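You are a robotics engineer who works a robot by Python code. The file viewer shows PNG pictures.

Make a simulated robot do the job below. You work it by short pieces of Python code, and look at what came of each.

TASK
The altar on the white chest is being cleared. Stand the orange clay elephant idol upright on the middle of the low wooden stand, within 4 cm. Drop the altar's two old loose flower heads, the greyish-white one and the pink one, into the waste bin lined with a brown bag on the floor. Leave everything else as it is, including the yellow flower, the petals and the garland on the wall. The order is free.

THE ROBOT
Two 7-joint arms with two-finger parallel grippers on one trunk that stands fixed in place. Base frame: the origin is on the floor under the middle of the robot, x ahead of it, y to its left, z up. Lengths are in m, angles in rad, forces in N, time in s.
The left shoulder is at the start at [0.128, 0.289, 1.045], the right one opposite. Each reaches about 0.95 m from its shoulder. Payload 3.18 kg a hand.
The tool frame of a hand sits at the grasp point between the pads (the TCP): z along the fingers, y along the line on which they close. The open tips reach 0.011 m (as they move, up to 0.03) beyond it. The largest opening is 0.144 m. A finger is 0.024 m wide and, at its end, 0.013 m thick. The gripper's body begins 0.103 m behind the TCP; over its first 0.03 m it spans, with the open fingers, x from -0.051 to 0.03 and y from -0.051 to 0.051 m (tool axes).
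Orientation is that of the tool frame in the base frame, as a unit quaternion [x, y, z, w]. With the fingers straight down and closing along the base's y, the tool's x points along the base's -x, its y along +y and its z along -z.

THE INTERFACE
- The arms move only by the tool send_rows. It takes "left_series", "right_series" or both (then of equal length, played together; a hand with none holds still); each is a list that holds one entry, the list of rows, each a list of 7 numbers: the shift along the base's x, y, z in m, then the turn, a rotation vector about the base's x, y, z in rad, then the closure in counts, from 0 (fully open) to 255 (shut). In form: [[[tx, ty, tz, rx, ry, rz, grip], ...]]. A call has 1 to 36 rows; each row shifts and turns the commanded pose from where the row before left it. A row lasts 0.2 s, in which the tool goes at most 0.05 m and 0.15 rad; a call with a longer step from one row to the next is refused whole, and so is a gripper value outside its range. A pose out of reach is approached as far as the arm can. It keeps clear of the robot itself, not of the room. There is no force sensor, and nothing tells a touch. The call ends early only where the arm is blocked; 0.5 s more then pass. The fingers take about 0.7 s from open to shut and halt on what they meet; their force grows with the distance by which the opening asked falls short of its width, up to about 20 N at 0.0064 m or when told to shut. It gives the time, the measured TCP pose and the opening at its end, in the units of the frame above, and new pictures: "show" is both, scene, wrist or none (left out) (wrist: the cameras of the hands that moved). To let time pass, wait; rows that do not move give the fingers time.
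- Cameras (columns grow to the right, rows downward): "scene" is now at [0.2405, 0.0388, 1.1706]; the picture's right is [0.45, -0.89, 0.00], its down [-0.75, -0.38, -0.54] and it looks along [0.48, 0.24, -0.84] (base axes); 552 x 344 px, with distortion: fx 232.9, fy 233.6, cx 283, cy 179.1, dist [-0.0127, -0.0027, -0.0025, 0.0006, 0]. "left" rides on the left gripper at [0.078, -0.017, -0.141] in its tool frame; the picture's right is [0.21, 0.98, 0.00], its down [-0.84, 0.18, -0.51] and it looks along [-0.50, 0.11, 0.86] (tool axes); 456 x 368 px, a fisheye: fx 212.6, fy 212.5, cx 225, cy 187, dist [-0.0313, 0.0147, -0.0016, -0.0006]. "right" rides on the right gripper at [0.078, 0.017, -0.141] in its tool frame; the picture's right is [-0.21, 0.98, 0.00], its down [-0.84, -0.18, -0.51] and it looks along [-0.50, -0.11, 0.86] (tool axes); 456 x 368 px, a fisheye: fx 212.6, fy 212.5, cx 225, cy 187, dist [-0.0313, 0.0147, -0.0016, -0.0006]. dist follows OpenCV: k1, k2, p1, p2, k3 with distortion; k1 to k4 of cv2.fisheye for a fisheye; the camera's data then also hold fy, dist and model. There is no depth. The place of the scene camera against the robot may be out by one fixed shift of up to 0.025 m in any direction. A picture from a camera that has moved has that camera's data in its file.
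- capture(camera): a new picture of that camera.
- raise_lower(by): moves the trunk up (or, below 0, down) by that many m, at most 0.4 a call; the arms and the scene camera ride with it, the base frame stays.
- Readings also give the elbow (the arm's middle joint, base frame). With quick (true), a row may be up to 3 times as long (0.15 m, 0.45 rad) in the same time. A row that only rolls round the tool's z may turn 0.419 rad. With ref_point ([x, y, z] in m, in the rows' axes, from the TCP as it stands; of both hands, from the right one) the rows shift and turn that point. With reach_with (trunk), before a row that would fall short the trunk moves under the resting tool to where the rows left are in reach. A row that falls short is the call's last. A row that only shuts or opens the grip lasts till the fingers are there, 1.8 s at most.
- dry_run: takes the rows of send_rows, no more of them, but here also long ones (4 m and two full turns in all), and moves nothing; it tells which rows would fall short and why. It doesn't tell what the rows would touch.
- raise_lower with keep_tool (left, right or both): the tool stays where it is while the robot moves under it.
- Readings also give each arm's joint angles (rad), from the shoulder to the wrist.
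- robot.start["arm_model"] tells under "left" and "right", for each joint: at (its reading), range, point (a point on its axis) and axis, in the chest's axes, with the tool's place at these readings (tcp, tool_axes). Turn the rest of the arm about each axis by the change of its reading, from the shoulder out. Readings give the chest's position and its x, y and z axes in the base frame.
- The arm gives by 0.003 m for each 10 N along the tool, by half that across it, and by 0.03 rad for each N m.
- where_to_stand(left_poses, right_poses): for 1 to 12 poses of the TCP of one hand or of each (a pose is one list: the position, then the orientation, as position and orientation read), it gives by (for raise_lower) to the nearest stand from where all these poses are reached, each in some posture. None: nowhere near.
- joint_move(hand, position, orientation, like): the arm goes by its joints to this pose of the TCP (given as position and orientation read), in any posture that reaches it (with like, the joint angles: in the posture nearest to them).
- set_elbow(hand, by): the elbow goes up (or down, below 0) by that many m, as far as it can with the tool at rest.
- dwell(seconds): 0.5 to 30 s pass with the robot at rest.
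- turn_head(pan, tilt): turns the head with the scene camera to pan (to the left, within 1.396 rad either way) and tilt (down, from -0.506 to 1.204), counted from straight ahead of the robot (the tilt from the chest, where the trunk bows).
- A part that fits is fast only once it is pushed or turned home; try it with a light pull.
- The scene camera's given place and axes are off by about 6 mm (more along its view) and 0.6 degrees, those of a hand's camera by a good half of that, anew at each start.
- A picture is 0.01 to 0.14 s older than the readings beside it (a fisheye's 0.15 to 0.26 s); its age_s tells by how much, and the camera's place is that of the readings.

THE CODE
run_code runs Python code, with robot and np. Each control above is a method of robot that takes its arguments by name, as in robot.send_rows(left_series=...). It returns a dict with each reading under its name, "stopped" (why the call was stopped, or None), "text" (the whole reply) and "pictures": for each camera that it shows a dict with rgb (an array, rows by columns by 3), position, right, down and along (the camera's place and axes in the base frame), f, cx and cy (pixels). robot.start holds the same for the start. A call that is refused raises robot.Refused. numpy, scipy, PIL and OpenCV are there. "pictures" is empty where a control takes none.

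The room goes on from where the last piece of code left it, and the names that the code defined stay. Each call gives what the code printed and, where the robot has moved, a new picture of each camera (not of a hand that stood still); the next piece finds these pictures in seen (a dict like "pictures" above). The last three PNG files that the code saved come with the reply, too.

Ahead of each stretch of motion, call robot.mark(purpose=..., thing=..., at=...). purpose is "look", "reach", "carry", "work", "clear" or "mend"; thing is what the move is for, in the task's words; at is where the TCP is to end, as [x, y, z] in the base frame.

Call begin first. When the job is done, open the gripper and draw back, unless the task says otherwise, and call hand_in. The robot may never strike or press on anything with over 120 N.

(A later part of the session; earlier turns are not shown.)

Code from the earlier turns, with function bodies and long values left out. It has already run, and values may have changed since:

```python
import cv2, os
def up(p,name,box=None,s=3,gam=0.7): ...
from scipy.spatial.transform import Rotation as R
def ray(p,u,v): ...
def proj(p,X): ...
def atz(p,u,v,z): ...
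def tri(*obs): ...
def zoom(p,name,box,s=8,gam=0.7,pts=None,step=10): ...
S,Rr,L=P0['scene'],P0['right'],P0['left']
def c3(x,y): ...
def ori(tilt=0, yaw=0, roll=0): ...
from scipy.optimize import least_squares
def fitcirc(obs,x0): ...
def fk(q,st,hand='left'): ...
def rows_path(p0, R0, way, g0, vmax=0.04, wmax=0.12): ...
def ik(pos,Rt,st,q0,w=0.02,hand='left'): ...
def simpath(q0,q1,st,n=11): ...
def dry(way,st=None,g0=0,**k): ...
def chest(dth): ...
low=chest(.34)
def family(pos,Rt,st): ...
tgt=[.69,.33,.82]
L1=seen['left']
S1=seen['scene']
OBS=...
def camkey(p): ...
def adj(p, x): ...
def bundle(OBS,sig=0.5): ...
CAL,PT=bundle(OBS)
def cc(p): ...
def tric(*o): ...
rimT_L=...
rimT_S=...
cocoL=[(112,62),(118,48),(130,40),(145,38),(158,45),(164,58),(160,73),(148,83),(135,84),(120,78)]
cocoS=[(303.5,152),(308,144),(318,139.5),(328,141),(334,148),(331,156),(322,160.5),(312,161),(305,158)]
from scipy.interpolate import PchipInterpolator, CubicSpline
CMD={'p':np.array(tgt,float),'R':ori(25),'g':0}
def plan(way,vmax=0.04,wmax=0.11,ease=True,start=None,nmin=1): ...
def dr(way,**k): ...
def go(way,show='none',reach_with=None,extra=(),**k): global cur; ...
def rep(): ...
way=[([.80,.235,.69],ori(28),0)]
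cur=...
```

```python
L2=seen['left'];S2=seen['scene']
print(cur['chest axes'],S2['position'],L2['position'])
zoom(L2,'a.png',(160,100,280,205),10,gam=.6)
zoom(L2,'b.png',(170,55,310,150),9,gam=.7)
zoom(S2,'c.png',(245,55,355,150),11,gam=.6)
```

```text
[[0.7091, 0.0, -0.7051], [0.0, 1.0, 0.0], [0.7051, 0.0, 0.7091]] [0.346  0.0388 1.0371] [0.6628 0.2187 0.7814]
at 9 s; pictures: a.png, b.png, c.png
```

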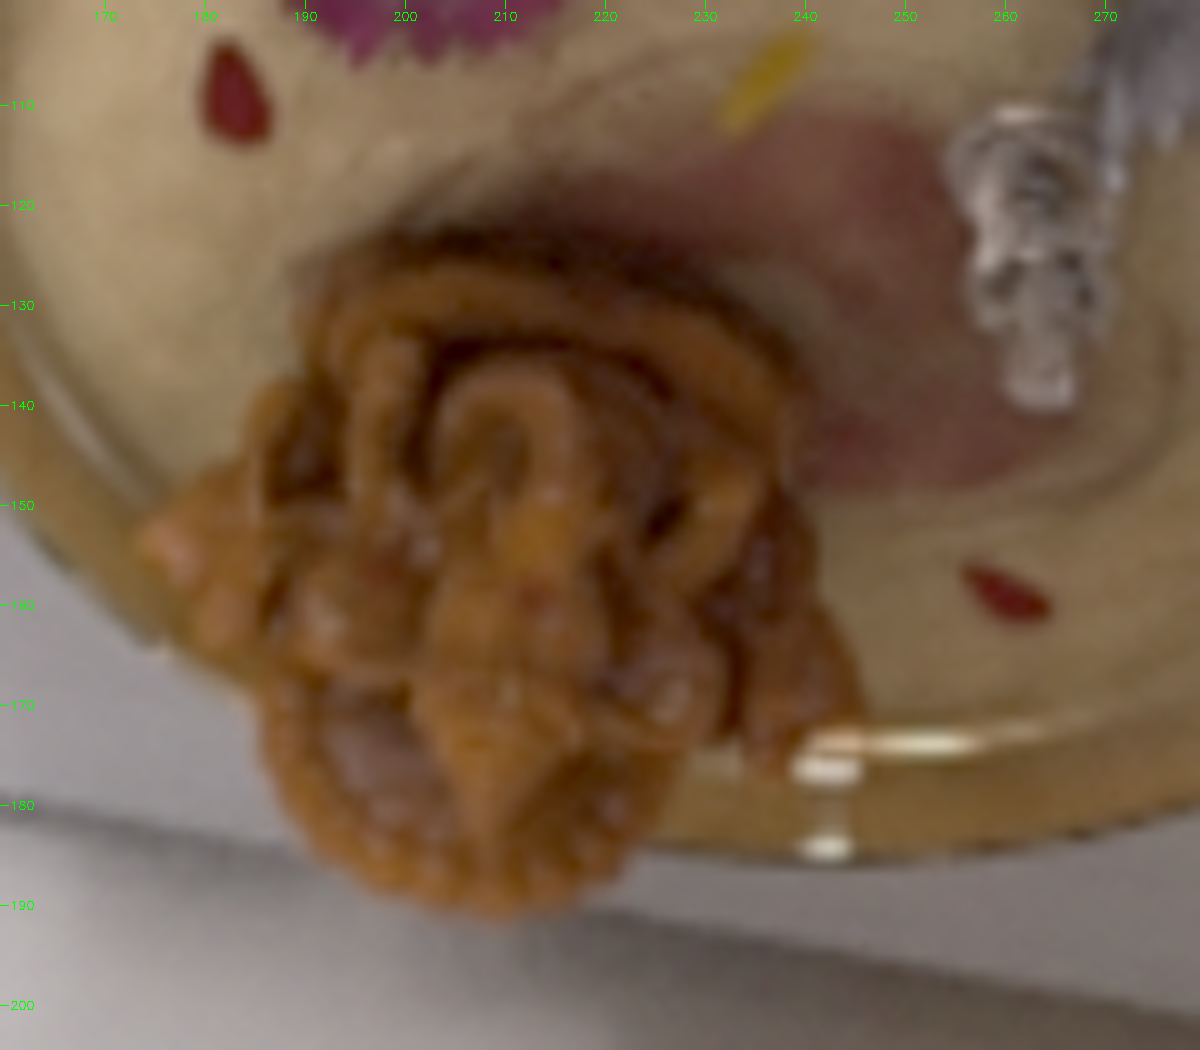

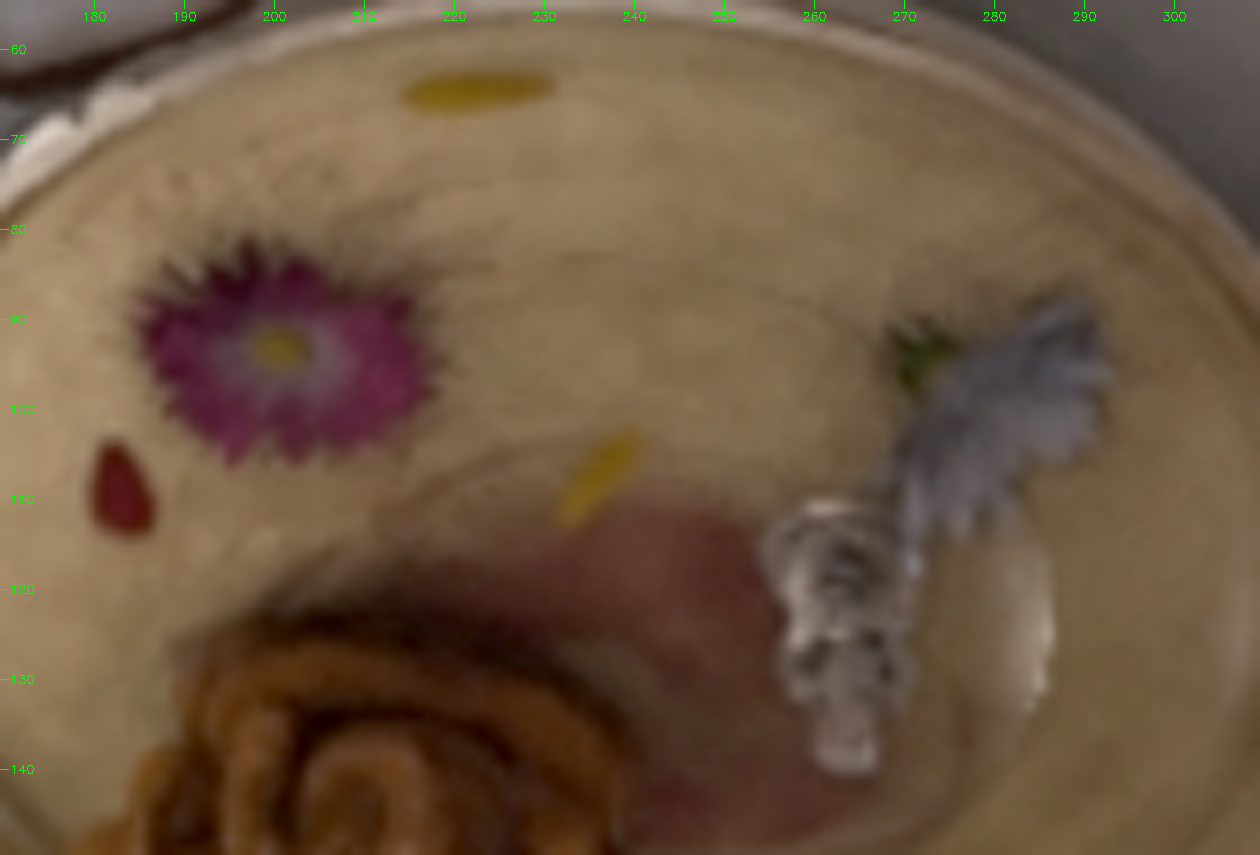

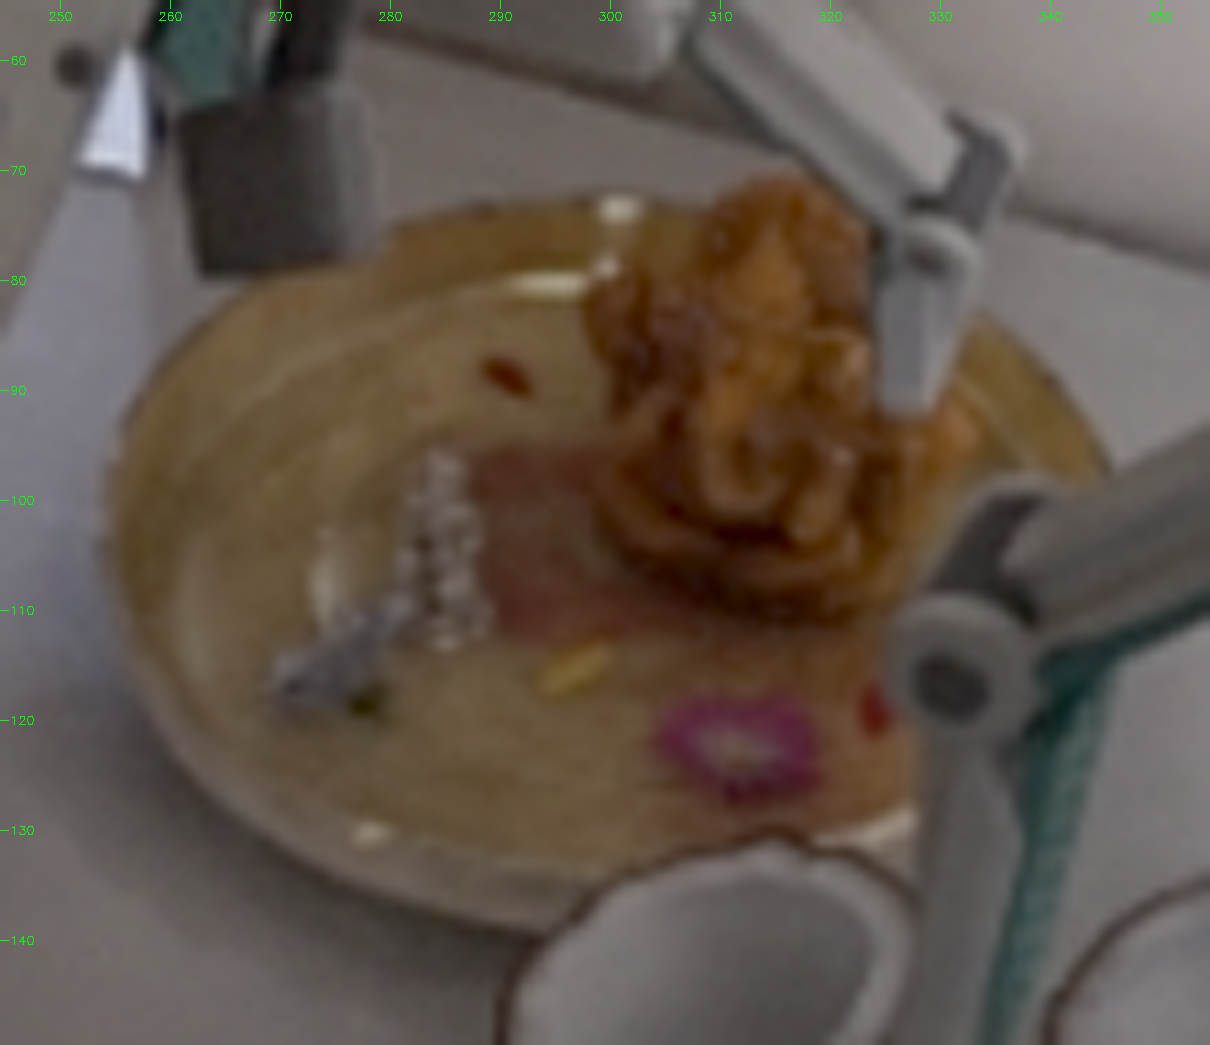

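```python
OBS['pink']+=[(L2,200.7,93.3),(S2,312,122)]
OBS['redR']+=[(L2,183,109.3),(S2,324.2,119)]
OBS['redL']+=[(L2,260,159),(S2,290.7,88.8)]
OBS['yel']+=[(L2,236.3,107.7),(S2,297,115.2)]
OBS['yel2']=[(L1,173.8,82.5),(L2,222.3,64.7)]
OBS['silvertop']+=[(L2,263.7,138.5),(S2,284.7,96.5)]
OBS['hand']+=[(L2,176,154),(S2,332,94)]
OBS['stem']=[(L2,272,94),(S2,277.7,118.3),(S,291.8,128.7),(L1,205.5,98)]
OBS['halo']=[(L1,167,163),(S,324,90.5),(L2,208,191.5),(S2,315.5,70.5)]
OBS['lhand']=[(L1,191,151),(S,309,98),(L2,242,170),(S2,299.5,82.5)]
OBS['earR']=[(L2,192,161.5),(L1,158.5,144),(S,328,103.7),(S2,322,88.5)]
OBS['trunktip']=[(L2,210,138),(S2,312,100),(L1,170,129.5)]
def adj(p,x):
    M=np.stack([p['right'],p['down'],p['along']],1)
    M2=M@R.from_rotvec(x[3:6]).as_matrix()
    q=dict(p);q['position']=p['position']+M@x[:3]+(x[6:9] if len(x)>6 else 0);q['right'],q['down'],q['along']=M2.T
    return q
def bundle(OBS,sig=0.5,quiet=False):
    names=list(OBS);X0=np.concatenate([tri(*OBS[k])[0] for k in names])
    idx={'S':slice(0,9),'L':slice(9,15),'R':slice(15,21)};N=21
    pri=np.r_[.004,.004,.008,[.008]*3,[.012]*3,.0025,.0025,.004,[.005]*3,.0025,.0025,.004,[.005]*3]
    def f(x):
        res=list(x[:N]/pri);cache={}
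        for i,k in enumerate(names):
            for p,u,v in OBS[k]:
                if id(p) not in cache: cache[id(p)]=adj(p,x[idx[camkey(p)]])
                res+=list((proj(cache[id(p)],x[N+3*i:N+3+3*i])[0]-[u,v])/sig)
        return np.array(res)
    s=least_squares(f,np.r_[np.zeros(N),X0],loss='soft_l1',f_scale=2,x_scale=.01)
    C={k:s.x[j] for k,j in idx.items()}
    cov=np.linalg.inv(s.jac.T@s.jac);sd=np.sqrt(np.diag(cov))
    o=N
    for i,k in enumerate(names):
        n=2*len(OBS[k]);print(k,s.x[N+3*i:N+3+3*i].round(4),'sd',sd[N+3*i:N+3+3*i].round(4),'res',np.abs(s.fun[o:o+n]*sig).max().round(1));o+=n
    print({k:v.round(4) for k,v in C.items()})
    return C,{k:s.x[N+3*i:N+3+3*i] for i,k in enumerate(names)}
CAL,PT=bundle(OBS)
```

```text
sFR [0.6383 0.4259 0.5445] sd [0.0029 0.0029 0.0039] res 0.9
sBR [0.7827 0.4238 0.5503] sd [0.0035 0.0031 0.004 ] res 1.0
sBL [0.7911 0.6409 0.5452] sd [0.0036 0.0036 0.0047] res 0.9
sFL [0.6447 0.6435 0.5422] sd [0.0029 0.0033 0.0044] res 0.8
pink [0.8363 0.1916 0.5404] sd [0.0041 0.0023 0.0042] res 0.8
redR [0.8783 0.1663 0.5309] sd [0.0046 0.0023 0.0044] res 0.4
redL [0.957  0.3138 0.535 ] sd [0.0057 0.0032 0.0048] res 0.5
yel [0.8576 0.245  0.5298] sd [0.0043 0.0026 0.0044] res 1.3
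silvertop [0.8561 0.2865 0.5824] sd [0.0043 0.0028 0.004 ] res 1.0
hand [0.9202 0.1711 0.5878] sd [0.0052 0.0023 0.0041] res 1.3
greyend [0.7983 0.3052 0.5488] sd [0.0044 0.0028 0.0048] res 1.8
lbBR [1.025  0.4777 0.5177] sd [0.0082 0.0051 0.0065] res 0.7
chFL [0.6513 0.7373 0.4983] sd [0.0034 0.0039 0.0052] res 1.4
yel2 [0.7908 0.2126 0.5288] sd [0.0044 0.0024 0.0065] res 0.3
stem [0.8112 0.2849 0.5394] sd [0.0037 0.0027 0.0042] res 0.5
halo [0.9281 0.2277 0.6373] sd [0.0051 0.0025 0.0035] res 1.2
lhand [0.927  0.2738 0.5902] sd [0.0053 0.0028 0.0041] res 1.0
earR [0.9122 0.1977 0.6019] sd [0.0052 0.0024 0.004 ] res 0.9
trunktip [0.8927 0.2167 0.5685] sd [0.0052 0.0025 0.0045] res 0.4
{'S': array([ 0.0002,  0.0001,  0.009 ,  0.0076,  0.0043,  0.0043,  0.0092,
        0.0029, -0.0197]), 'L': array([ 0.0001, -0.0014, -0.0009, -0.0274, -0.0046, -0.0009]), 'R': array([ 0.0006,  0.0031,  0.0034, -0.0035, -0.0018,  0.0071])}
at 9 s; pictures: none, as the robot has not moved
```

```python
c=robot.capture(camera='left');L2b=c['pictures']['left']
c2=robot.capture(camera='scene');S2b=c2['pictures']['scene']
c3_=robot.capture(camera='right');R2=c3_['pictures']['right'];R2['cam']='R'
def shift(a,b,box):
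    g=lambda p:cv2.cvtColor(p['rgb'],cv2.COLOR_RGB2GRAY)[box[1]:box[3],box[0]:box[2]].astype(np.float32)
    return cv2.phaseCorrelate(g(a),g(b))
print(shift(L2,L2b,(140,40,330,200)),shift(S2,S2b,(250,60,390,180)))
for p in (L2,L2b,S2,S2b,Rr,R2): print(p['position'],p['along'],p['right'],p['age_s'])
print(c['text'])
for k in ('pink','redR','redL','yel','silvertop'):
    o=OBS[k]
    print(k,'L1-L2',tri(*[x for x in o if x[0] is L1 or x[0] is L2]),'L1-R',tri(*[x for x in o if x[0] is L1 or x[0] is Rr]) if any(x[0] is Rr for x in o) else '', 'L2-R',tri(*[x for x in o if x[0] is L2 or x[0] is Rr]) if any(x[0] is Rr for x in o) else '')
zoom(L2b,'a.png',(300,10,456,220),5)
```

```text
((0.0070571800632421855, -0.0047557148747046085), 0.9912878458698591) ((-0.03347444055182791, -0.007908008915876508), 0.9897884519011886)
[0.6628 0.2187 0.7814] [ 0.8451  0.1055 -0.5241] [-0.183   0.9782 -0.0983] 0.247
[0.6628 0.2187 0.7814] [ 0.8451  0.1055 -0.5241] [-0.183   0.9782 -0.0983] 0.247
[0.346  0.0388 1.0371] [ 0.4779  0.2425 -0.8443] [ 4.527e-01 -8.917e-01  1.000e-04] 0.045
[0.346  0.0388 1.0371] [ 0.4779  0.2425 -0.8443] [ 4.527e-01 -8.917e-01  1.000e-04] 0.045
[0.4928 0.0142 0.9147] [ 0.4964 -0.1068 -0.8616] [0.2118 0.9773 0.001 ] 0.202
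[0.4916 0.014  0.9156] [ 0.4983 -0.1046 -0.8607] [0.2105 0.9776 0.003 ] 0.217
taken
pink L1-L2 (array([0.8289, 0.1915, 0.5342]), [0.0028, 0.0028]) L1-R (array([0.8245, 0.1927, 0.5409]), [0.0031, 0.0031]) L2-R (array([0.8268, 0.1923, 0.5425]), [0.0002, 0.0002])
redR L1-L2 (array([0.8625, 0.169 , 0.5351]), [0.0027, 0.0027]) L1-R (array([0.8654, 0.1676, 0.5317]), [0.0029, 0.0029]) L2-R (array([0.8685, 0.1676, 0.5323]), [0.0002, 0.0002])
redL L1-L2 (array([0.9456, 0.3129, 0.5305]), [0.0027, 0.0027]) L1-R  L2-R 
yel L1-L2 (array([0.8455, 0.2449, 0.5291]), [0.003, 0.003]) L1-R (array([0.8453, 0.2443, 0.5322]), [0.0048, 0.0048]) L2-R (array([0.8478, 0.244 , 0.5338]), [0.0018, 0.0018])
silvertop L1-L2 (array([0.847 , 0.286 , 0.5788]), [0.0037, 0.0037]) L1-R  L2-R
at 9 s; pictures: a.png
```

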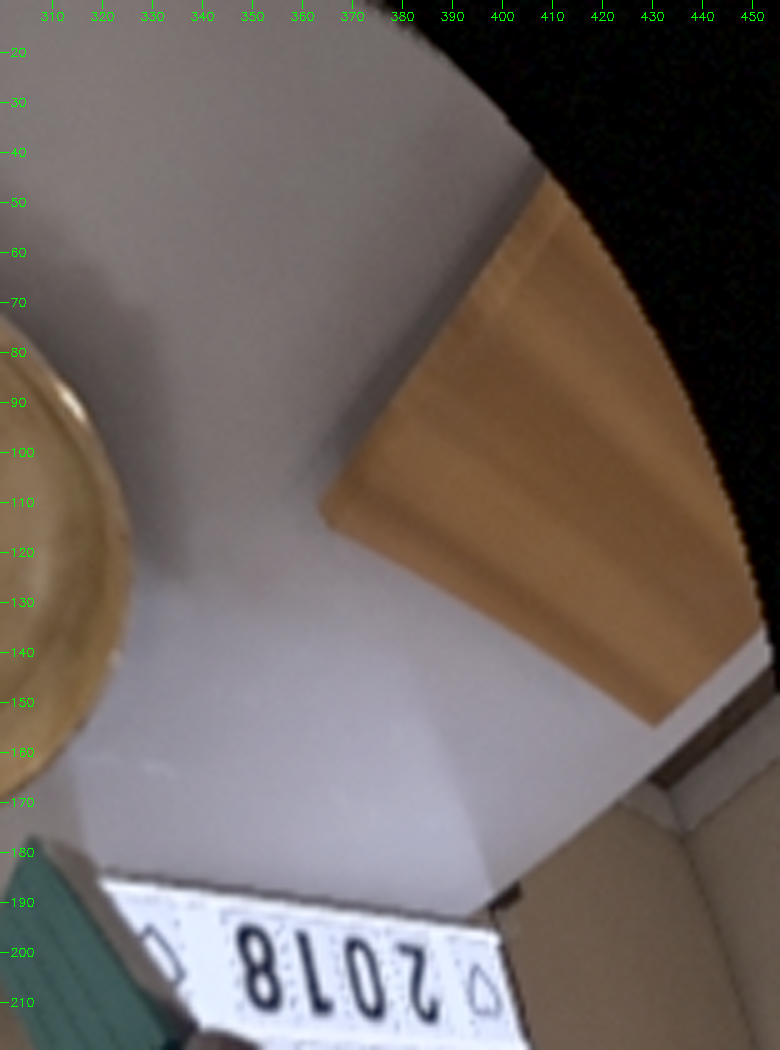

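```python
def toolpts(st,pts,hand='left'):
    return R.from_quat(st[hand+'_orientation']).apply(pts)+np.array(st[hand+'_position'])
tips=[[x,y,.011] for y in(-.072,.072) for x in (.012,-.012)]
print(proj(L2,toolpts(cur,tips)).round(1))
zoom(L2,'a.png',(90,130,160,210),12,pts=toolpts(cur,tips))
zoom(L2,'b.png',(280,165,350,245),12,pts=toolpts(cur,tips))
OBS['sBR']+=[(L2,365.5,114.5)];OBS['sBL']+=[(L2,431,154.5)];OBS['lbBR']+=[(L2,319.5,185.5)]
VIEWSIG={}
def bundle(OBS,sig=0.5,show=None):
    names=list(OBS);X0=np.concatenate([tri(*OBS[k])[0] for k in names])
    views=[];
    for k in names:
        for p,u,v in OBS[k]:
            if not any(p is q for q in views): views.append(p)
    idx={'S':slice(0,9),'L':slice(9,15),'R':slice(15,21)};N0=21;N=N0+6*len(views)
    pri=np.r_[.004,.004,.008,[.008]*3,[.012]*3,.0025,.0025,.004,[.005]*3,.0025,.0025,.004,[.005]*3]
    for p in views: pri=np.r_[pri,np.array([.0007]*3+[.0025]*3)*VIEWSIG.get(id(p),1)]
    by=[[(i,u,v) for i,k in enumerate(names) for p,u,v in OBS[k] if p is q] for q in views]
    def f(x):
        res=[x[:N]/pri];X=x[N:].reshape(-1,3)
        for j,q in enumerate(views):
            c=adj(adj(q,x[idx[camkey(q)]]),x[N0+6*j:N0+6*j+6]);b=np.array(by[j])
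            res.append(((proj(c,X[b[:,0].astype(int)])-b[:,1:])/sig).ravel())
        return np.concatenate(res)
    s=least_squares(f,np.r_[np.zeros(N),X0],loss='soft_l1',f_scale=2,x_scale=.01)
    C={k:s.x[j] for k,j in idx.items()}
    sd=np.sqrt(np.diag(np.linalg.inv(s.jac.T@s.jac)))
    for i,k in enumerate(names):
        if show is None or k in show: print(k,s.x[N+3*i:N+3+3*i].round(4),'sd',sd[N+3*i:N+3+3*i].round(4))
    print({k:v.round(4) for k,v in C.items()},'rms px',(np.sqrt(np.mean(s.fun[N:]**2))*sig).round(2))
    global VC
    VC={id(q):s.x[N0+6*j:N0+6*j+6] for j,q in enumerate(views)}
    for j,q in enumerate(views): print(' view',camkey(q),q['position'],VC[id(q)].round(4))
    return C,{k:s.x[N+3*i:N+3+3*i] for i,k in enumerate(names)}
def cc(p): return adj(adj(p,CAL[camkey(p)]),VC.get(id(p),np.zeros(6)))
VIEWSIG[id(L1)]=2
CAL,PT=bundle(OBS)
```

```text
[[140.  147. ]
 [139.2 172.7]
 [306.6 179.2]
 [296.9 201.4]]
sFR [0.6288 0.4261 0.5423] sd [0.0032 0.0031 0.0041]
sBR [0.7745 0.4248 0.5471] sd [0.0035 0.0033 0.0041]
sBL [0.7774 0.64   0.5457] sd [0.0036 0.0039 0.0044]
sFL [0.6323 0.6428 0.5432] sd [0.0034 0.0036 0.0047]
pink [0.8276 0.1913 0.54  ] sd [0.0045 0.0026 0.0047]
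redR [0.8693 0.1662 0.5305] sd [0.005  0.0026 0.0049]
redL [0.9495 0.3148 0.5309] sd [0.0064 0.0034 0.0057]
yel [0.8485 0.2449 0.5289] sd [0.0047 0.0028 0.0049]
silvertop [0.8494 0.2872 0.5797] sd [0.0048 0.003  0.0047]
hand [0.9128 0.1716 0.586 ] sd [0.0057 0.0026 0.0047]
greyend [0.7913 0.3053 0.5453] sd [0.0046 0.003  0.0053]
lbBR [1.0079 0.4779 0.5189] sd [0.008  0.0053 0.0067]
chFL [0.6372 0.7357 0.4995] sd [0.0041 0.0044 0.0056]
yel2 [0.7805 0.2124 0.532 ] sd [0.0048 0.0026 0.007 ]
stem [0.8029 0.285  0.5379] sd [0.0042 0.0029 0.0049]
halo [0.9246 0.2286 0.6332] sd [0.0057 0.0027 0.0042]
lhand [0.922  0.275  0.5856] sd [0.0059 0.003  0.005 ]
earR [0.9065 0.198  0.5989] sd [0.0056 0.0027 0.0046]
trunktip [0.8859 0.2168 0.566 ] sd [0.0055 0.0027 0.0052]
{'S': array([ 0.0005,  0.0007,  0.007 ,  0.0058, -0.0038,  0.0003,  0.0044,
       -0.003 , -0.0202]), 'L': array([ 0.0016,  0.001 , -0.0058, -0.0036, -0.0024, -0.0031]), 'R': array([-0.0013,  0.0002,  0.0011,  0.001 , -0.0005, -0.0015])} rms px 0.42
 view L [0.3276 0.5348 0.985 ] [-0.0002  0.0001 -0.     -0.0008 -0.0007  0.003 ]
 view L [0.5599 0.311  0.9146] [ 0.0006  0.0017 -0.0013 -0.0044  0.0019 -0.0072]
 view S [0.2449 0.0388 1.1658] [ 0.0001  0.0001 -0.     -0.0001  0.0004 -0.0006]
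 view R [0.4928 0.0142 0.9147] [-0.0001  0.      0.      0.0003 -0.0001 -0.0004]
 view L [0.6628 0.2187 0.7814] [ 0.0001 -0.0004  0.0002  0.001  -0.0004 -0.002 ]
 view S [0.2405 0.0388 1.1706] [ 0.     -0.      0.0001  0.0001  0.0002  0.0007]
 view S [0.346  0.0388 1.0371] [-0.0001 -0.     -0.      0.0005 -0.001  -0.0001]
at 9 s; pictures: a.png, b.png
```

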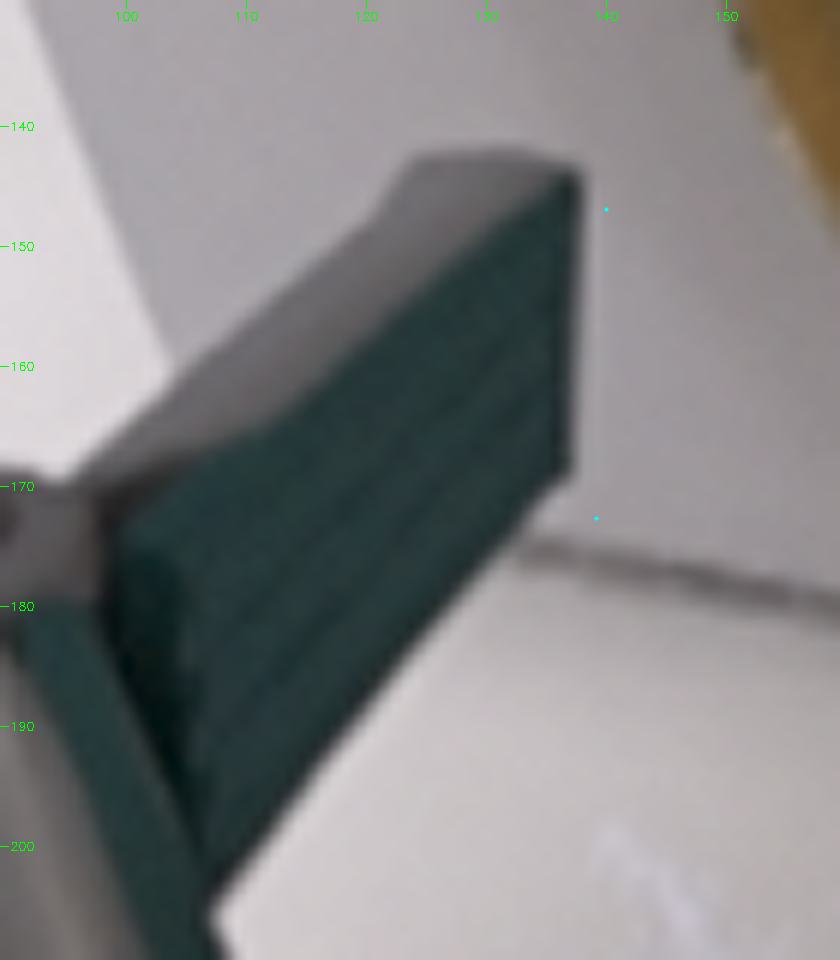

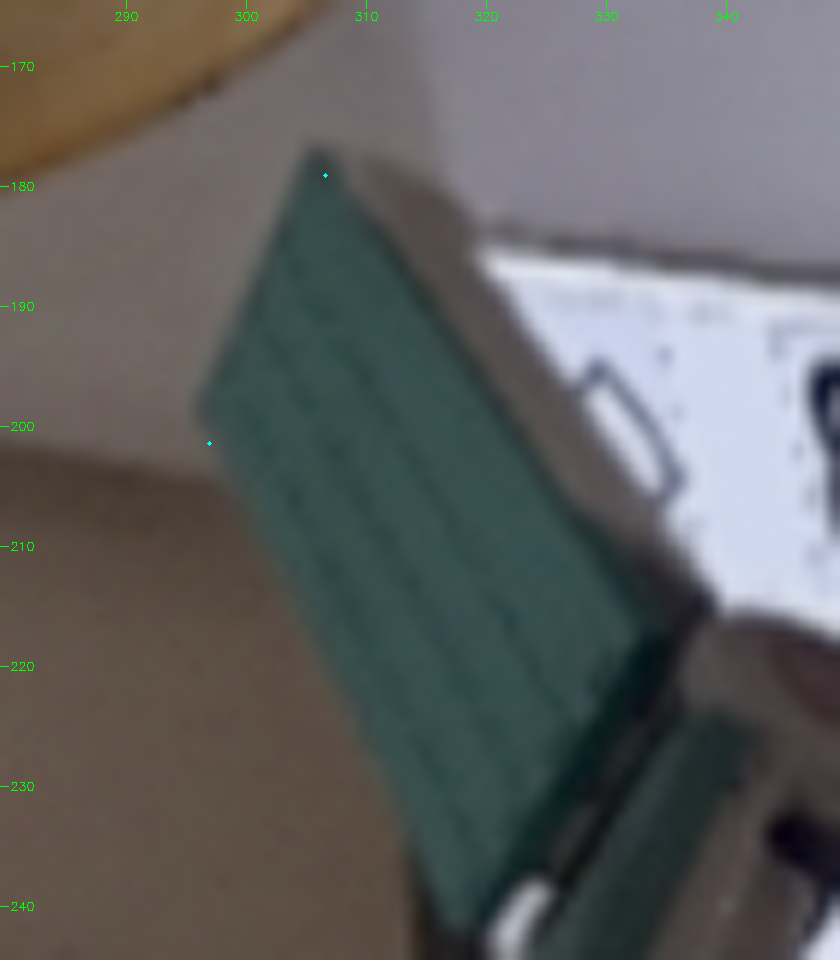

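```python
ST2=dict(cur)
FIX=[(L2,X,uv,0.8) for X,uv in zip(toolpts(cur,tips),[(138,143.5),(137,168.7),(305.7,176.7),(295.5,199)])]
zoom(R2,'a.png',(100,165,170,245),10,pts=toolpts(cur,tips,'right'))
zoom(R2,'b.png',(290,130,360,210),10,pts=toolpts(cur,tips,'right'))
print(proj(R2,toolpts(cur,tips,'right')).round(1))
zoom(cc(S2),'c.png',(300,60,520,220),5,pts=np.r_[toolpts(cur,tips,'right'),toolpts(cur,tips)])
```

```text
[[142.  182.4]
 [152.  204.8]
 [311.1 149.7]
 [311.8 175.7]]
at 9 s; pictures: a.png, b.png, c.png
```

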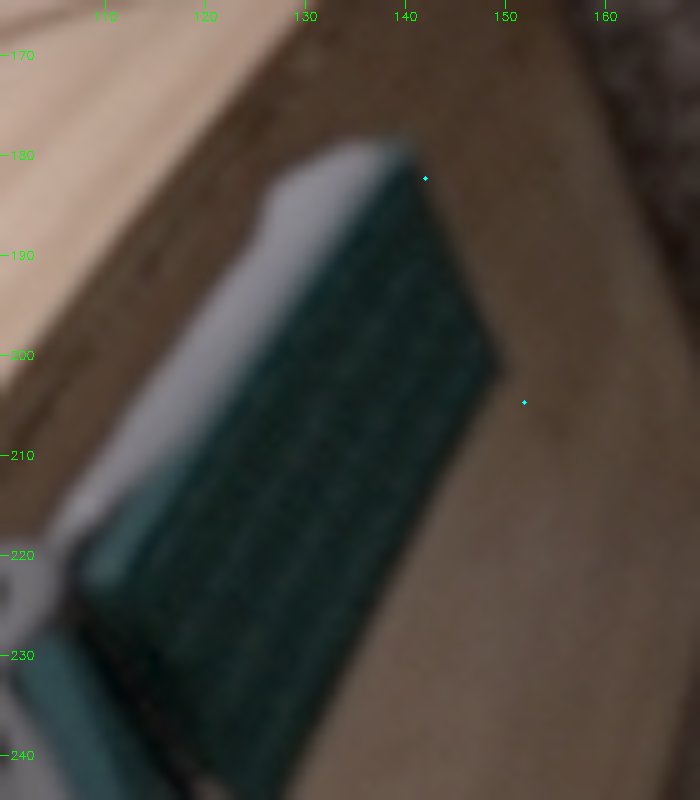

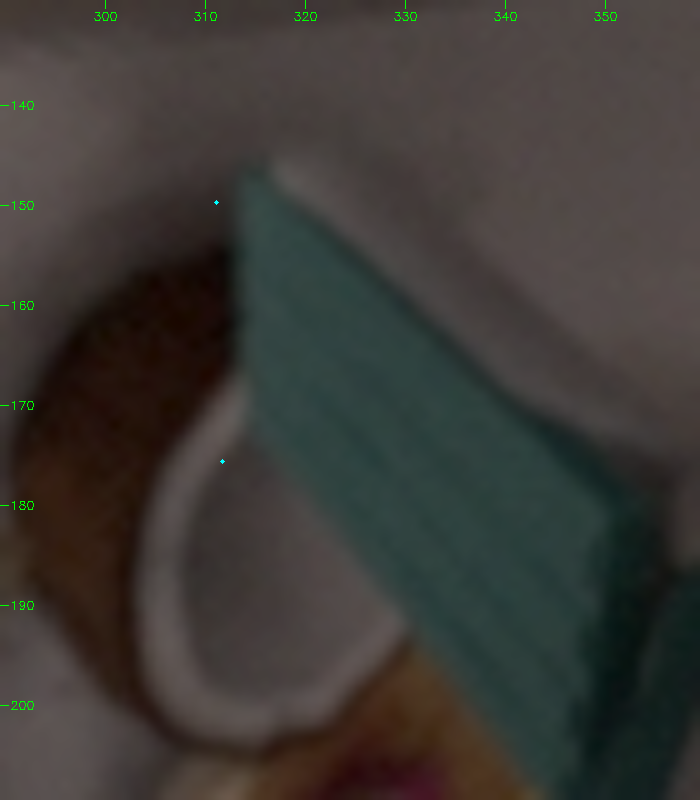

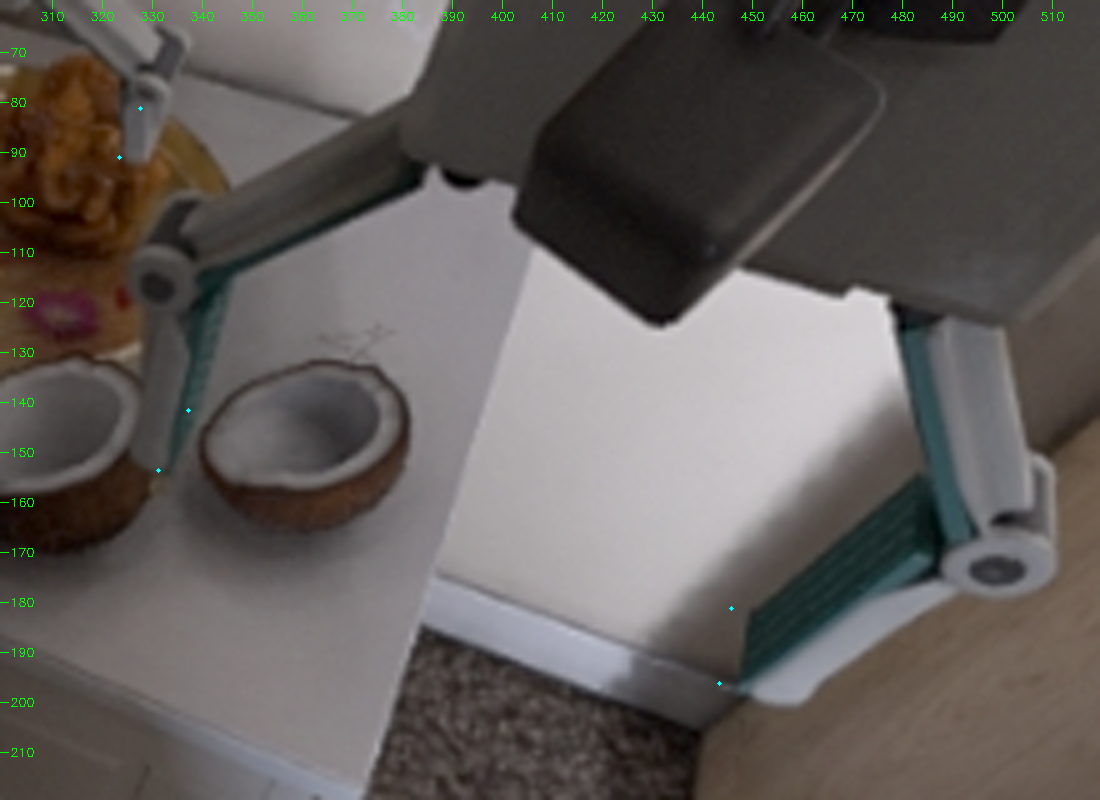

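```python
# (view, state, hand, sx, sy, u, v, sigma)
FIX=[(L2,ST2,'left',sx,sy,u,v,.6) for (sy,sx),(u,v) in zip([(-1,1),(-1,-1),(1,1),(1,-1)],[(138,143.5),(137,168.7),(305.7,176.7),(295.5,199)])]
FIX+=[(R2,ST2,'right',sx,sy,u,v,.6) for (sy,sx),(u,v) in zip([(-1,1),(-1,-1),(1,1),(1,-1)],[(140.3,178.3),(150,200.8),(313.3,145.5),(314,171.5)])]
FIX+=[(S2,ST2,'right',1,-1,447,197.7,1.),(S2,ST2,'right',-1,-1,449,182,1.),(S2,ST2,'right',1,1,333,154.5,1.)]
def bundle(OBS,sig=0.5,show=None):
    names=list(OBS);X0=np.concatenate([tri(*OBS[k])[0] for k in names])
    views=[];
    for p in [o[0] for k in names for o in OBS[k]]+[f[0] for f in FIX]:
        if not any(p is q for q in views): views.append(p)
    idx={'S':slice(0,9),'L':slice(9,15),'R':slice(15,21)};N0=24;N=N0+6*len(views)
    pri=np.r_[.004,.004,.008,[.008]*3,[.012]*3,.0025,.0025,.004,[.005]*3,.0025,.0025,.004,[.005]*3,.0007,.001,.003]
    for p in views: pri=np.r_[pri,np.array([.0007]*3+[.0025]*3)*VIEWSIG.get(id(p),1)]
    by=[[(i,u,v) for i,k in enumerate(names) for p,u,v in OBS[k] if p is q] for q in views]
    def f(x):
        res=[x[:N]/pri];X=x[N:].reshape(-1,3);cs={}
        for j,q in enumerate(views):
            c0=adj(q,x[idx[camkey(q)]]);c=adj(c0,x[N0+6*j:N0+6*j+6]);b=np.array(by[j]);cs[id(q)]=c if camkey(q)=='S' else c0
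            if len(b): res.append(((proj(c,X[b[:,0].astype(int)])-b[:,1:])/sig).ravel())
        for p,st,h,sx,sy,u,v,sg in FIX:
            res.append((proj(cs[id(p)],toolpts(st,[sx*(.012+x[21]),sy*(.072+x[22]),.011+x[23]],h))[0]-[u,v])/sg)
        return np.concatenate(res)
    s=least_squares(f,np.r_[np.zeros(N),X0],loss='soft_l1',f_scale=2,x_scale=.01)
    C={k:s.x[j] for k,j in idx.items()}
    sd=np.sqrt(np.diag(np.linalg.inv(s.jac.T@s.jac)))
    for i,k in enumerate(names):
        if show is None or k in show: print(k,s.x[N+3*i:N+3+3*i].round(4),'sd',sd[N+3*i:N+3+3*i].round(4))
    print({k:v.round(4) for k,v in C.items()},'tip',s.x[21:24].round(4),'rms px',(np.sqrt(np.mean(s.fun[N:]**2))*sig).round(2))
    global VC
    VC={id(q):s.x[N0+6*j:N0+6*j+6] for j,q in enumerate(views)}
    return C,{k:s.x[N+3*i:N+3+3*i] for i,k in enumerate(names)}
CAL,PT=bundle(OBS)
zf=np.mean([PT[k][2] for k in('redR','redL','yel')])-.002;print('floor',zf)
print('base outline',[atz(cc(L2),u,v,zf+.003).round(3) for u,v in[(189,128),(200,123),(212,122.5),(226,126),(236,131),(240,140)]])
for nm,(u,v) in dict(elbowR=(184,142),elbowL=(241,154),kneeR=(190,131),kneeL=(239,138),haloR=(185,172),haloL=(227,176),handR=(173,153),handL=(246,171)).items():
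    print(nm,[atz(cc(L2),u,v,z).round(3) for z in (.55,.57,.59,.61)])
```

```text
sFR [0.6332 0.4277 0.5403] sd [0.0019 0.0016 0.0031]
sBR [0.7794 0.4266 0.545 ] sd [0.0021 0.0017 0.0029]
sBL [0.7819 0.6418 0.5435] sd [0.0025 0.0023 0.0032]
sFL [0.6365 0.6443 0.5411] sd [0.0025 0.0023 0.0038]
pink [0.8332 0.1927 0.5381] sd [0.0026 0.0011 0.0032]
redR [0.8752 0.1675 0.5284] sd [0.0029 0.0012 0.0033]
redL [0.9557 0.3166 0.5286] sd [0.005  0.002  0.0047]
yel [0.854  0.2464 0.5269] sd [0.003  0.0013 0.0035]
silvertop [0.8545 0.2889 0.578 ] sd [0.0034 0.0014 0.0037]
hand [0.9188 0.173  0.5841] sd [0.0037 0.0013 0.0034]
greyend [0.7965 0.307  0.5432] sd [0.0032 0.0014 0.0042]
lbBR [1.0134 0.4801 0.517 ] sd [0.0064 0.0039 0.0055]
chFL [0.6414 0.7369 0.4974] sd [0.0033 0.0032 0.0049]
yel2 [0.7859 0.2138 0.5299] sd [0.0036 0.0012 0.0063]
stem [0.8081 0.2866 0.536 ] sd [0.0028 0.0014 0.0038]
halo [0.9301 0.2303 0.6317] sd [0.0042 0.0012 0.0032]
lhand [0.9278 0.2768 0.5838] sd [0.0045 0.0015 0.004 ]
earR [0.9121 0.1996 0.5973] sd [0.0038 0.0012 0.0034]
trunktip [0.8914 0.2184 0.5642] sd [0.004  0.0012 0.004 ]
{'S': array([ 0.0002,  0.0005,  0.0079,  0.008 ,  0.0013,  0.0004,  0.0048,
        0.0008, -0.0215]), 'L': array([ 0.0022,  0.0022, -0.001 , -0.0056, -0.0023, -0.0054]), 'R': array([ 0.0001,  0.0038,  0.0026,  0.    , -0.001 , -0.0038])} tip [-0.0001  0.0005 -0.0009] rms px 0.4
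floor 0.5259794774404485
base outline [array([0.913, 0.18 , 0.529]), array([0.898, 0.197, 0.529]), array([0.892, 0.216, 0.529]), array([0.893, 0.239, 0.529]), array([0.899, 0.257, 0.529]), array([0.918, 0.268, 0.529])]
elbowR [array([0.927, 0.177, 0.55 ]), array([0.904, 0.181, 0.57 ]), array([0.881, 0.184, 0.59 ]), array([0.859, 0.188, 0.61 ])]
elbowL [array([0.929, 0.274, 0.55 ]), array([0.906, 0.269, 0.57 ]), array([0.883, 0.265, 0.59 ]), array([0.86, 0.26, 0.61])]
kneeR [array([0.899, 0.185, 0.55 ]), array([0.878, 0.188, 0.57 ]), array([0.858, 0.191, 0.59 ]), array([0.838, 0.195, 0.61 ])]
kneeL [array([0.893, 0.262, 0.55 ]), array([0.873, 0.258, 0.57 ]), array([0.853, 0.255, 0.59 ]), array([0.834, 0.251, 0.61 ])]
haloR [array([1.015, 0.181, 0.55 ]), array([0.985, 0.185, 0.57 ]), array([0.954, 0.188, 0.59 ]), array([0.924, 0.192, 0.61 ])]
haloL [array([1.001, 0.264, 0.55 ]), array([0.972, 0.26 , 0.57 ]), array([0.943, 0.257, 0.59 ]), array([0.914, 0.253, 0.61 ])]
handR [array([0.961, 0.158, 0.55 ]), array([0.936, 0.163, 0.57 ]), array([0.91 , 0.168, 0.59 ]), array([0.884, 0.174, 0.61 ])]
handL [array([0.973, 0.295, 0.55 ]), array([0.946, 0.288, 0.57 ]), array([0.92 , 0.282, 0.59 ]), array([0.893, 0.276, 0.61 ])]
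at 9 s; pictures: none, as the robot has not moved
```

```python
RG=ori(28,-5);G=np.array([.927,.225,.578]);zt=RG.as_matrix()[:,2]
pre=G-0.075*zt;print(pre)
print(dr([(pre,RG,0),(G,RG,0)]))
print(dr([(pre,RG,0),(G,RG,0),(G+[-.02,0,.09],RG,0),([.80,.42,.68],ori(28,0),0),([.707,.535,.64],ori(28,0),0),([.707,.535,.595],ori(28,0),0)],vmax=.045))
robot.mark(purpose='reach',thing='orange clay elephant idol',at=[float(x) for x in G])
go([(pre,RG,0)],vmax=.03)
```

```text
[0.89192362 0.22806879 0.64422107]
(6, 'every row is in reach')
(21, 'every row is in reach')
stopped: None
time_s: 10.3
left_position: [0.892, 0.2274, 0.6464]
left_orientation: [0.044, 0.97, -0.01, 0.239]
left_grip_width: 0.1439
left_joint angles: [1.607, -0.094, -0.021, 1.337, 2.403, 2.061, 2.414]
left_elbow: [0.4807, 0.2541, 0.7083]
right_position: [0.5714, -0.0038, 0.773]
left joints allow a turn about the tool's z of: [5.76, -0.698]
trunk travel left (down, up): [-0.027, 0.342]
chest position: [0.1786, 0.0, 0.9456]
err [ 0.0001 -0.0007  0.0022] [ 0.002  0.005 -0.003]
at 10 s; pictures: scene, left
```

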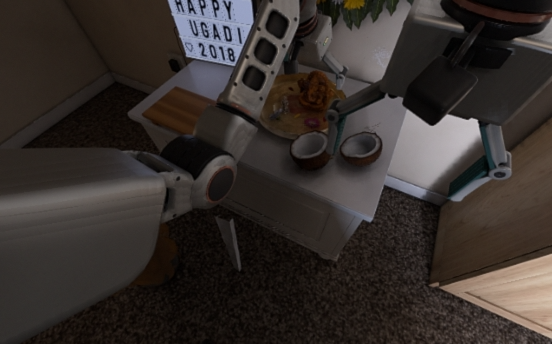

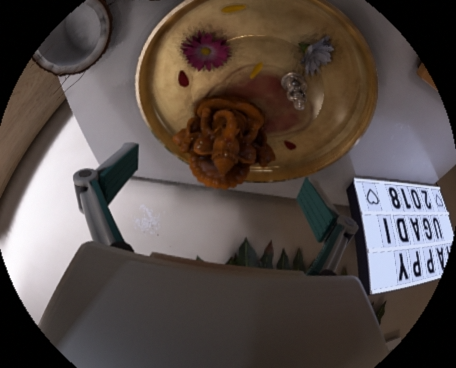

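```python
L3=seen['left'];S3=seen['scene'];ST3=dict(cur)
zoom(L3,'a.png',(160,80,300,200),9,gam=.6)
zoom(L3,'b.png',(170,0,275,95),11,gam=.65)
zoom(L3,'c.png',(265,20,355,120),11,gam=.7)
```

```text
at 10 s; pictures: a.png, b.png, c.png
```

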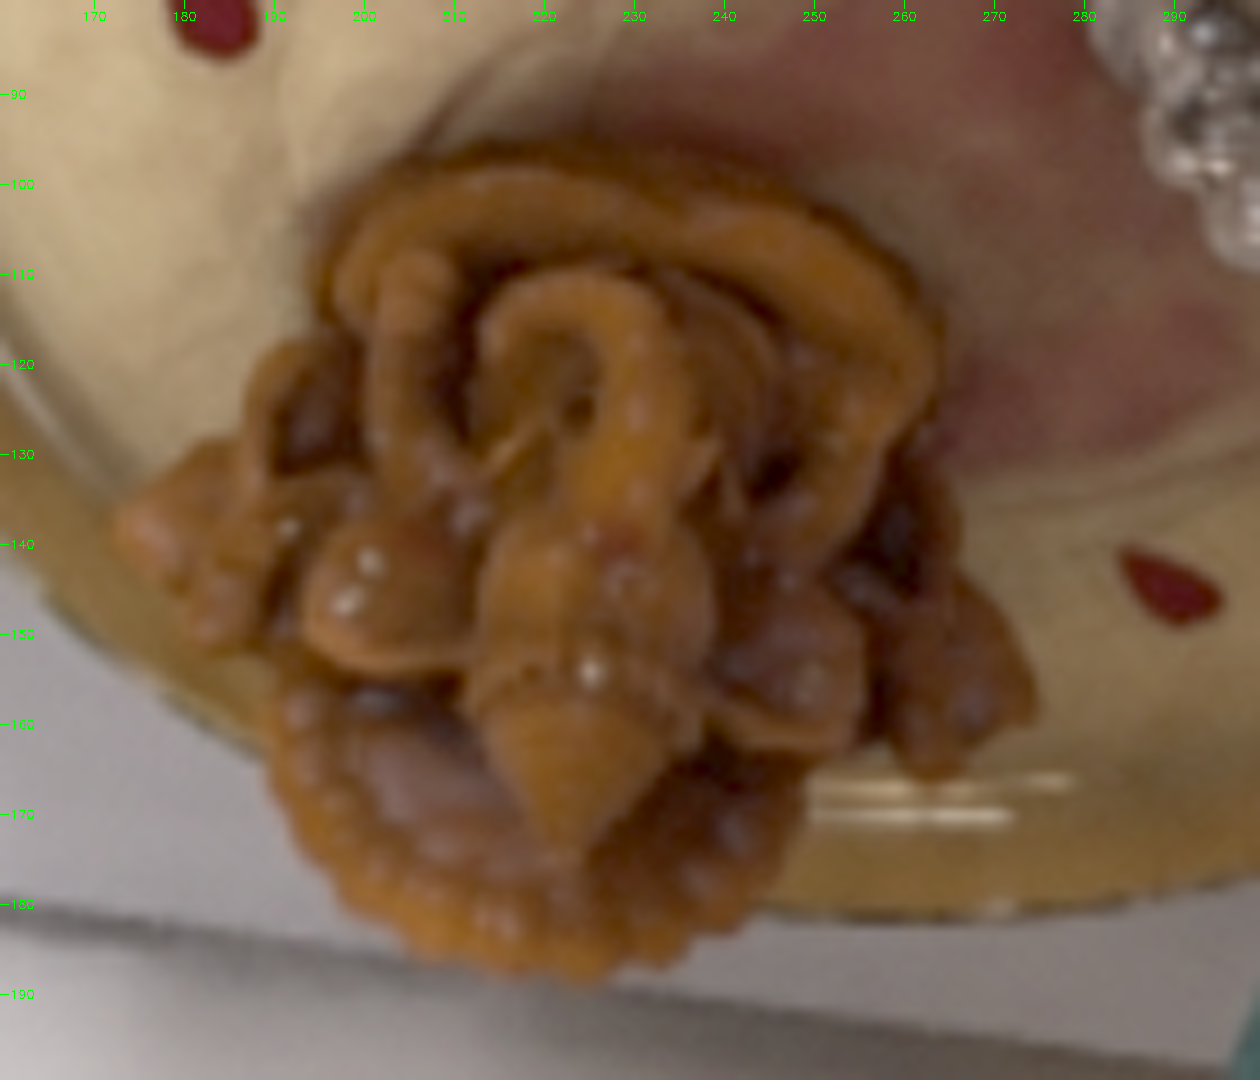

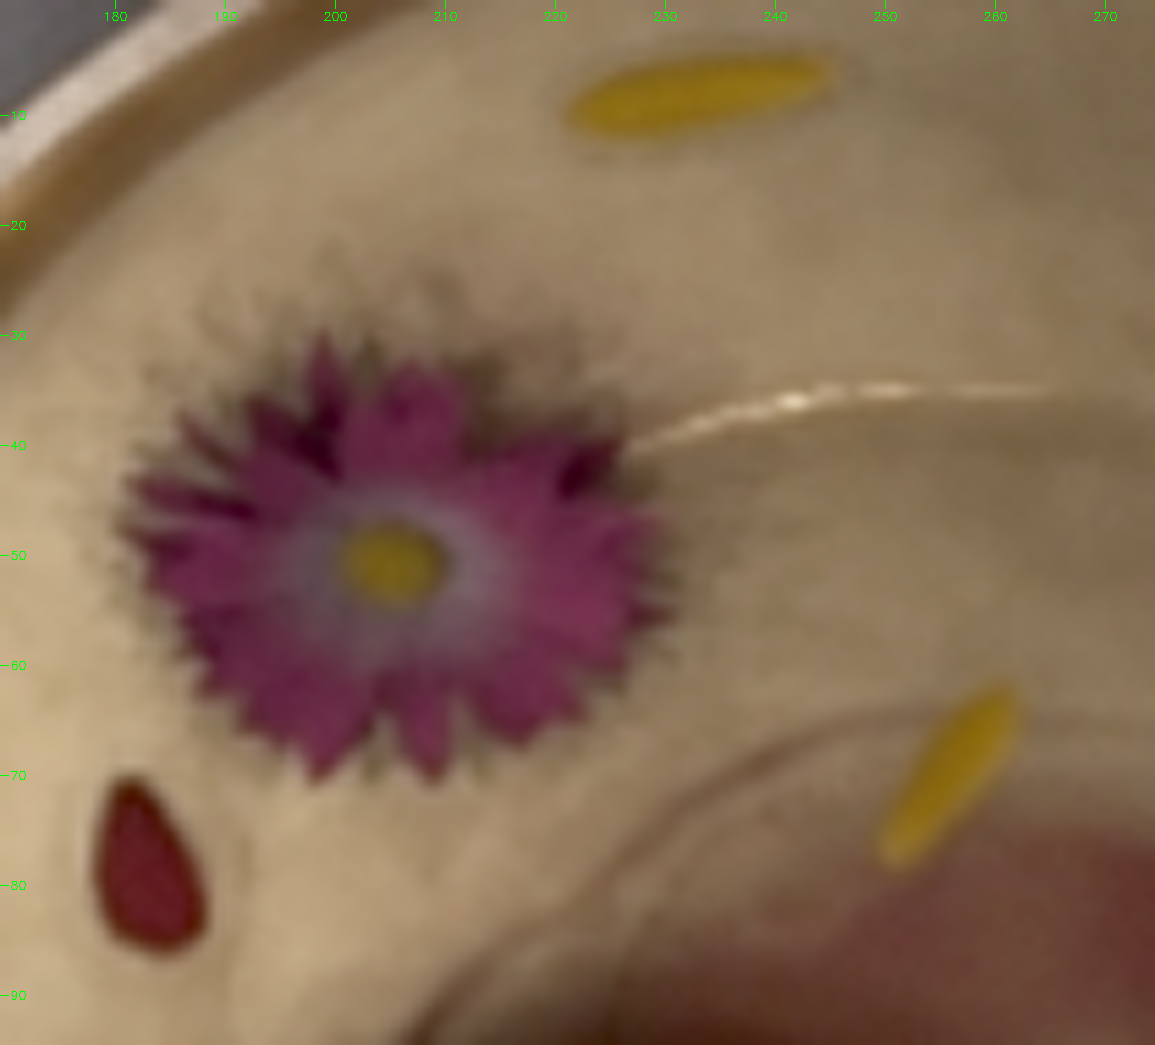

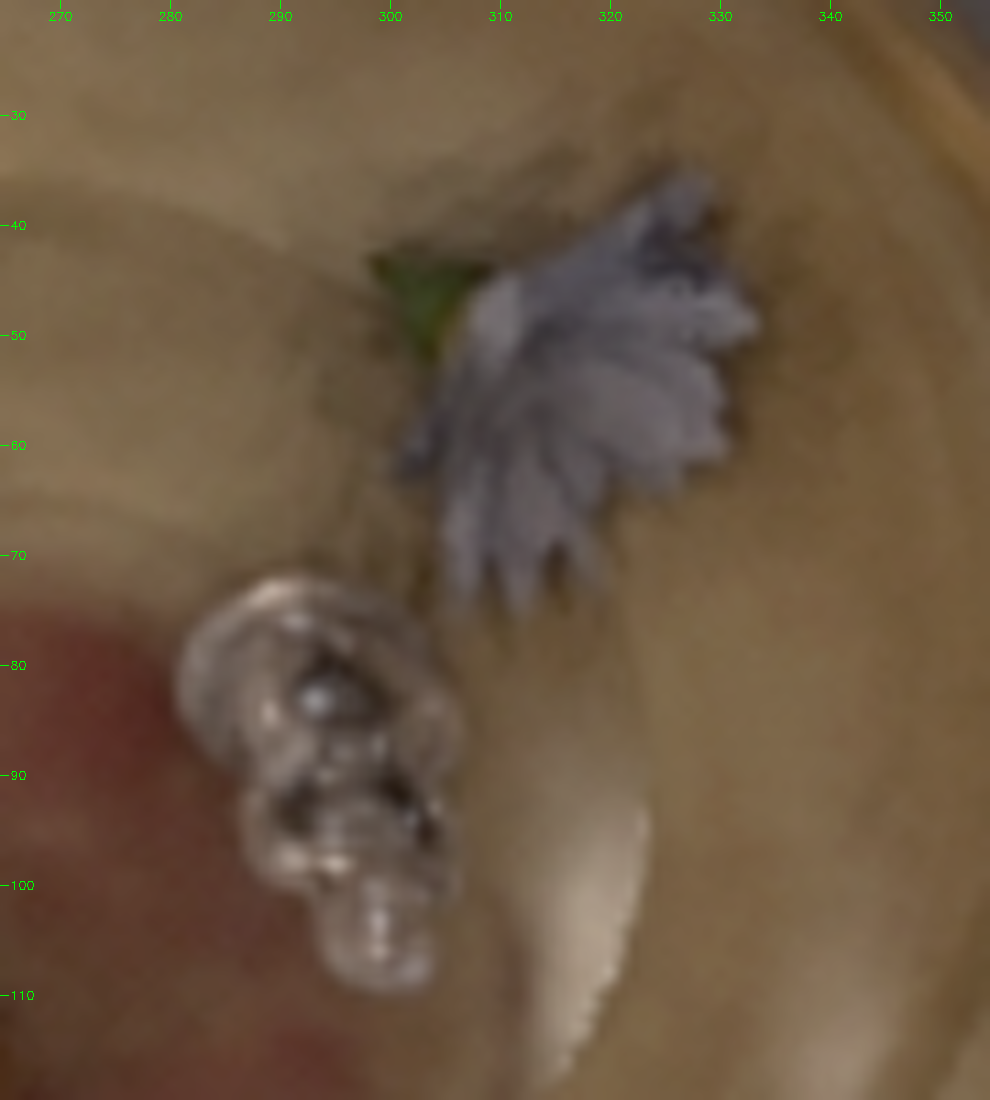

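```python
OBS['pink']+=[(L3,205.4,50.8)];OBS['redR']+=[(L3,182.8,79)];OBS['redL']+=[(L3,289.3,145.3)];OBS['yel']+=[(L3,255.7,70)];OBS['yel2']+=[(L3,232.7,8.2)]
OBS['silvertop']+=[(L3,299,105)];OBS['stem']+=[(L3,303.5,46.5)];OBS['hand']+=[(L3,176,139.5)];OBS['halo']+=[(L3,218.5,188)]
OBS['lhand']+=[(L3,269.5,156)];OBS['earR']+=[(L3,198.5,146)];OBS['trunktip']+=[(L3,223.5,112.5)]
OBS['tipR']=[(L3,172.3,138.5),(L2,173,153.3),(S2,333.5,94),(L1,147.5,141),(S,336.5,108.5)]
OBS['tipL']=[(L3,274.7,158.5),(L2,246,171.5),(L1,194.5,150.5),(S2,297.7,82.5)]
OBS['tilak']=[(L3,228,139.5),(L2,213,158.8)]
CAL,PT=bundle(OBS)
```

```text
sFR [0.6344 0.4287 0.5382] sd [0.0018 0.0014 0.003 ]
sBR [0.7813 0.4279 0.5424] sd [0.0021 0.0015 0.0028]
sBL [0.7836 0.6439 0.5414] sd [0.0024 0.0023 0.0031]
sFL [0.6374 0.646  0.5395] sd [0.0024 0.0022 0.0037]
pink [0.8368 0.1928 0.5339] sd [0.0022 0.0008 0.0028]
redR [0.8789 0.1672 0.5246] sd [0.0024 0.0009 0.0029]
redL [0.9613 0.3179 0.5239] sd [0.0041 0.0017 0.004 ]
yel [0.8562 0.2466 0.5243] sd [0.0023 0.0009 0.003 ]
silvertop [0.8595 0.2892 0.5726] sd [0.0025 0.0011 0.003 ]
hand [0.9223 0.1725 0.5817] sd [0.003  0.001  0.0028]
greyend [0.7992 0.3075 0.5399] sd [0.0032 0.0012 0.0042]
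lbBR [1.0187 0.4827 0.5125] sd [0.0065 0.0037 0.0054]
chFL [0.6422 0.7391 0.4956] sd [0.0033 0.0033 0.0049]
yel2 [0.79   0.2137 0.5235] sd [0.0021 0.0008 0.0034]
stem [0.8137 0.2875 0.5287] sd [0.0021 0.0011 0.003 ]
halo [0.9337 0.2286 0.6289] sd [0.0046 0.0011 0.0033]
lhand [0.9288 0.2769 0.5819] sd [0.0039 0.0012 0.0035]
earR [0.9154 0.1997 0.5943] sd [0.0034 0.0009 0.0031]
trunktip [0.894  0.2192 0.5615] sd [0.0032 0.0009 0.0035]
tipR [0.9254 0.1668 0.5789] sd [0.0031 0.001  0.003 ]
tipL [0.9331 0.2846 0.5794] sd [0.0039 0.0013 0.0035]
tilak [0.8987 0.2282 0.5957] sd [0.0064 0.0008 0.006 ]
{'S': array([ 0.0002,  0.0005,  0.0081,  0.0075,  0.0019,  0.0007,  0.0051,
        0.0008, -0.0218]), 'L': array([ 0.0019,  0.0024, -0.0008, -0.0041, -0.0008, -0.0061]), 'R': array([ 0.0004,  0.0037,  0.0027, -0.0002, -0.0025, -0.0034])} tip [-0.0002  0.0005 -0.0009] rms px 0.47
at 10 s; pictures: none, as the robot has not moved
```

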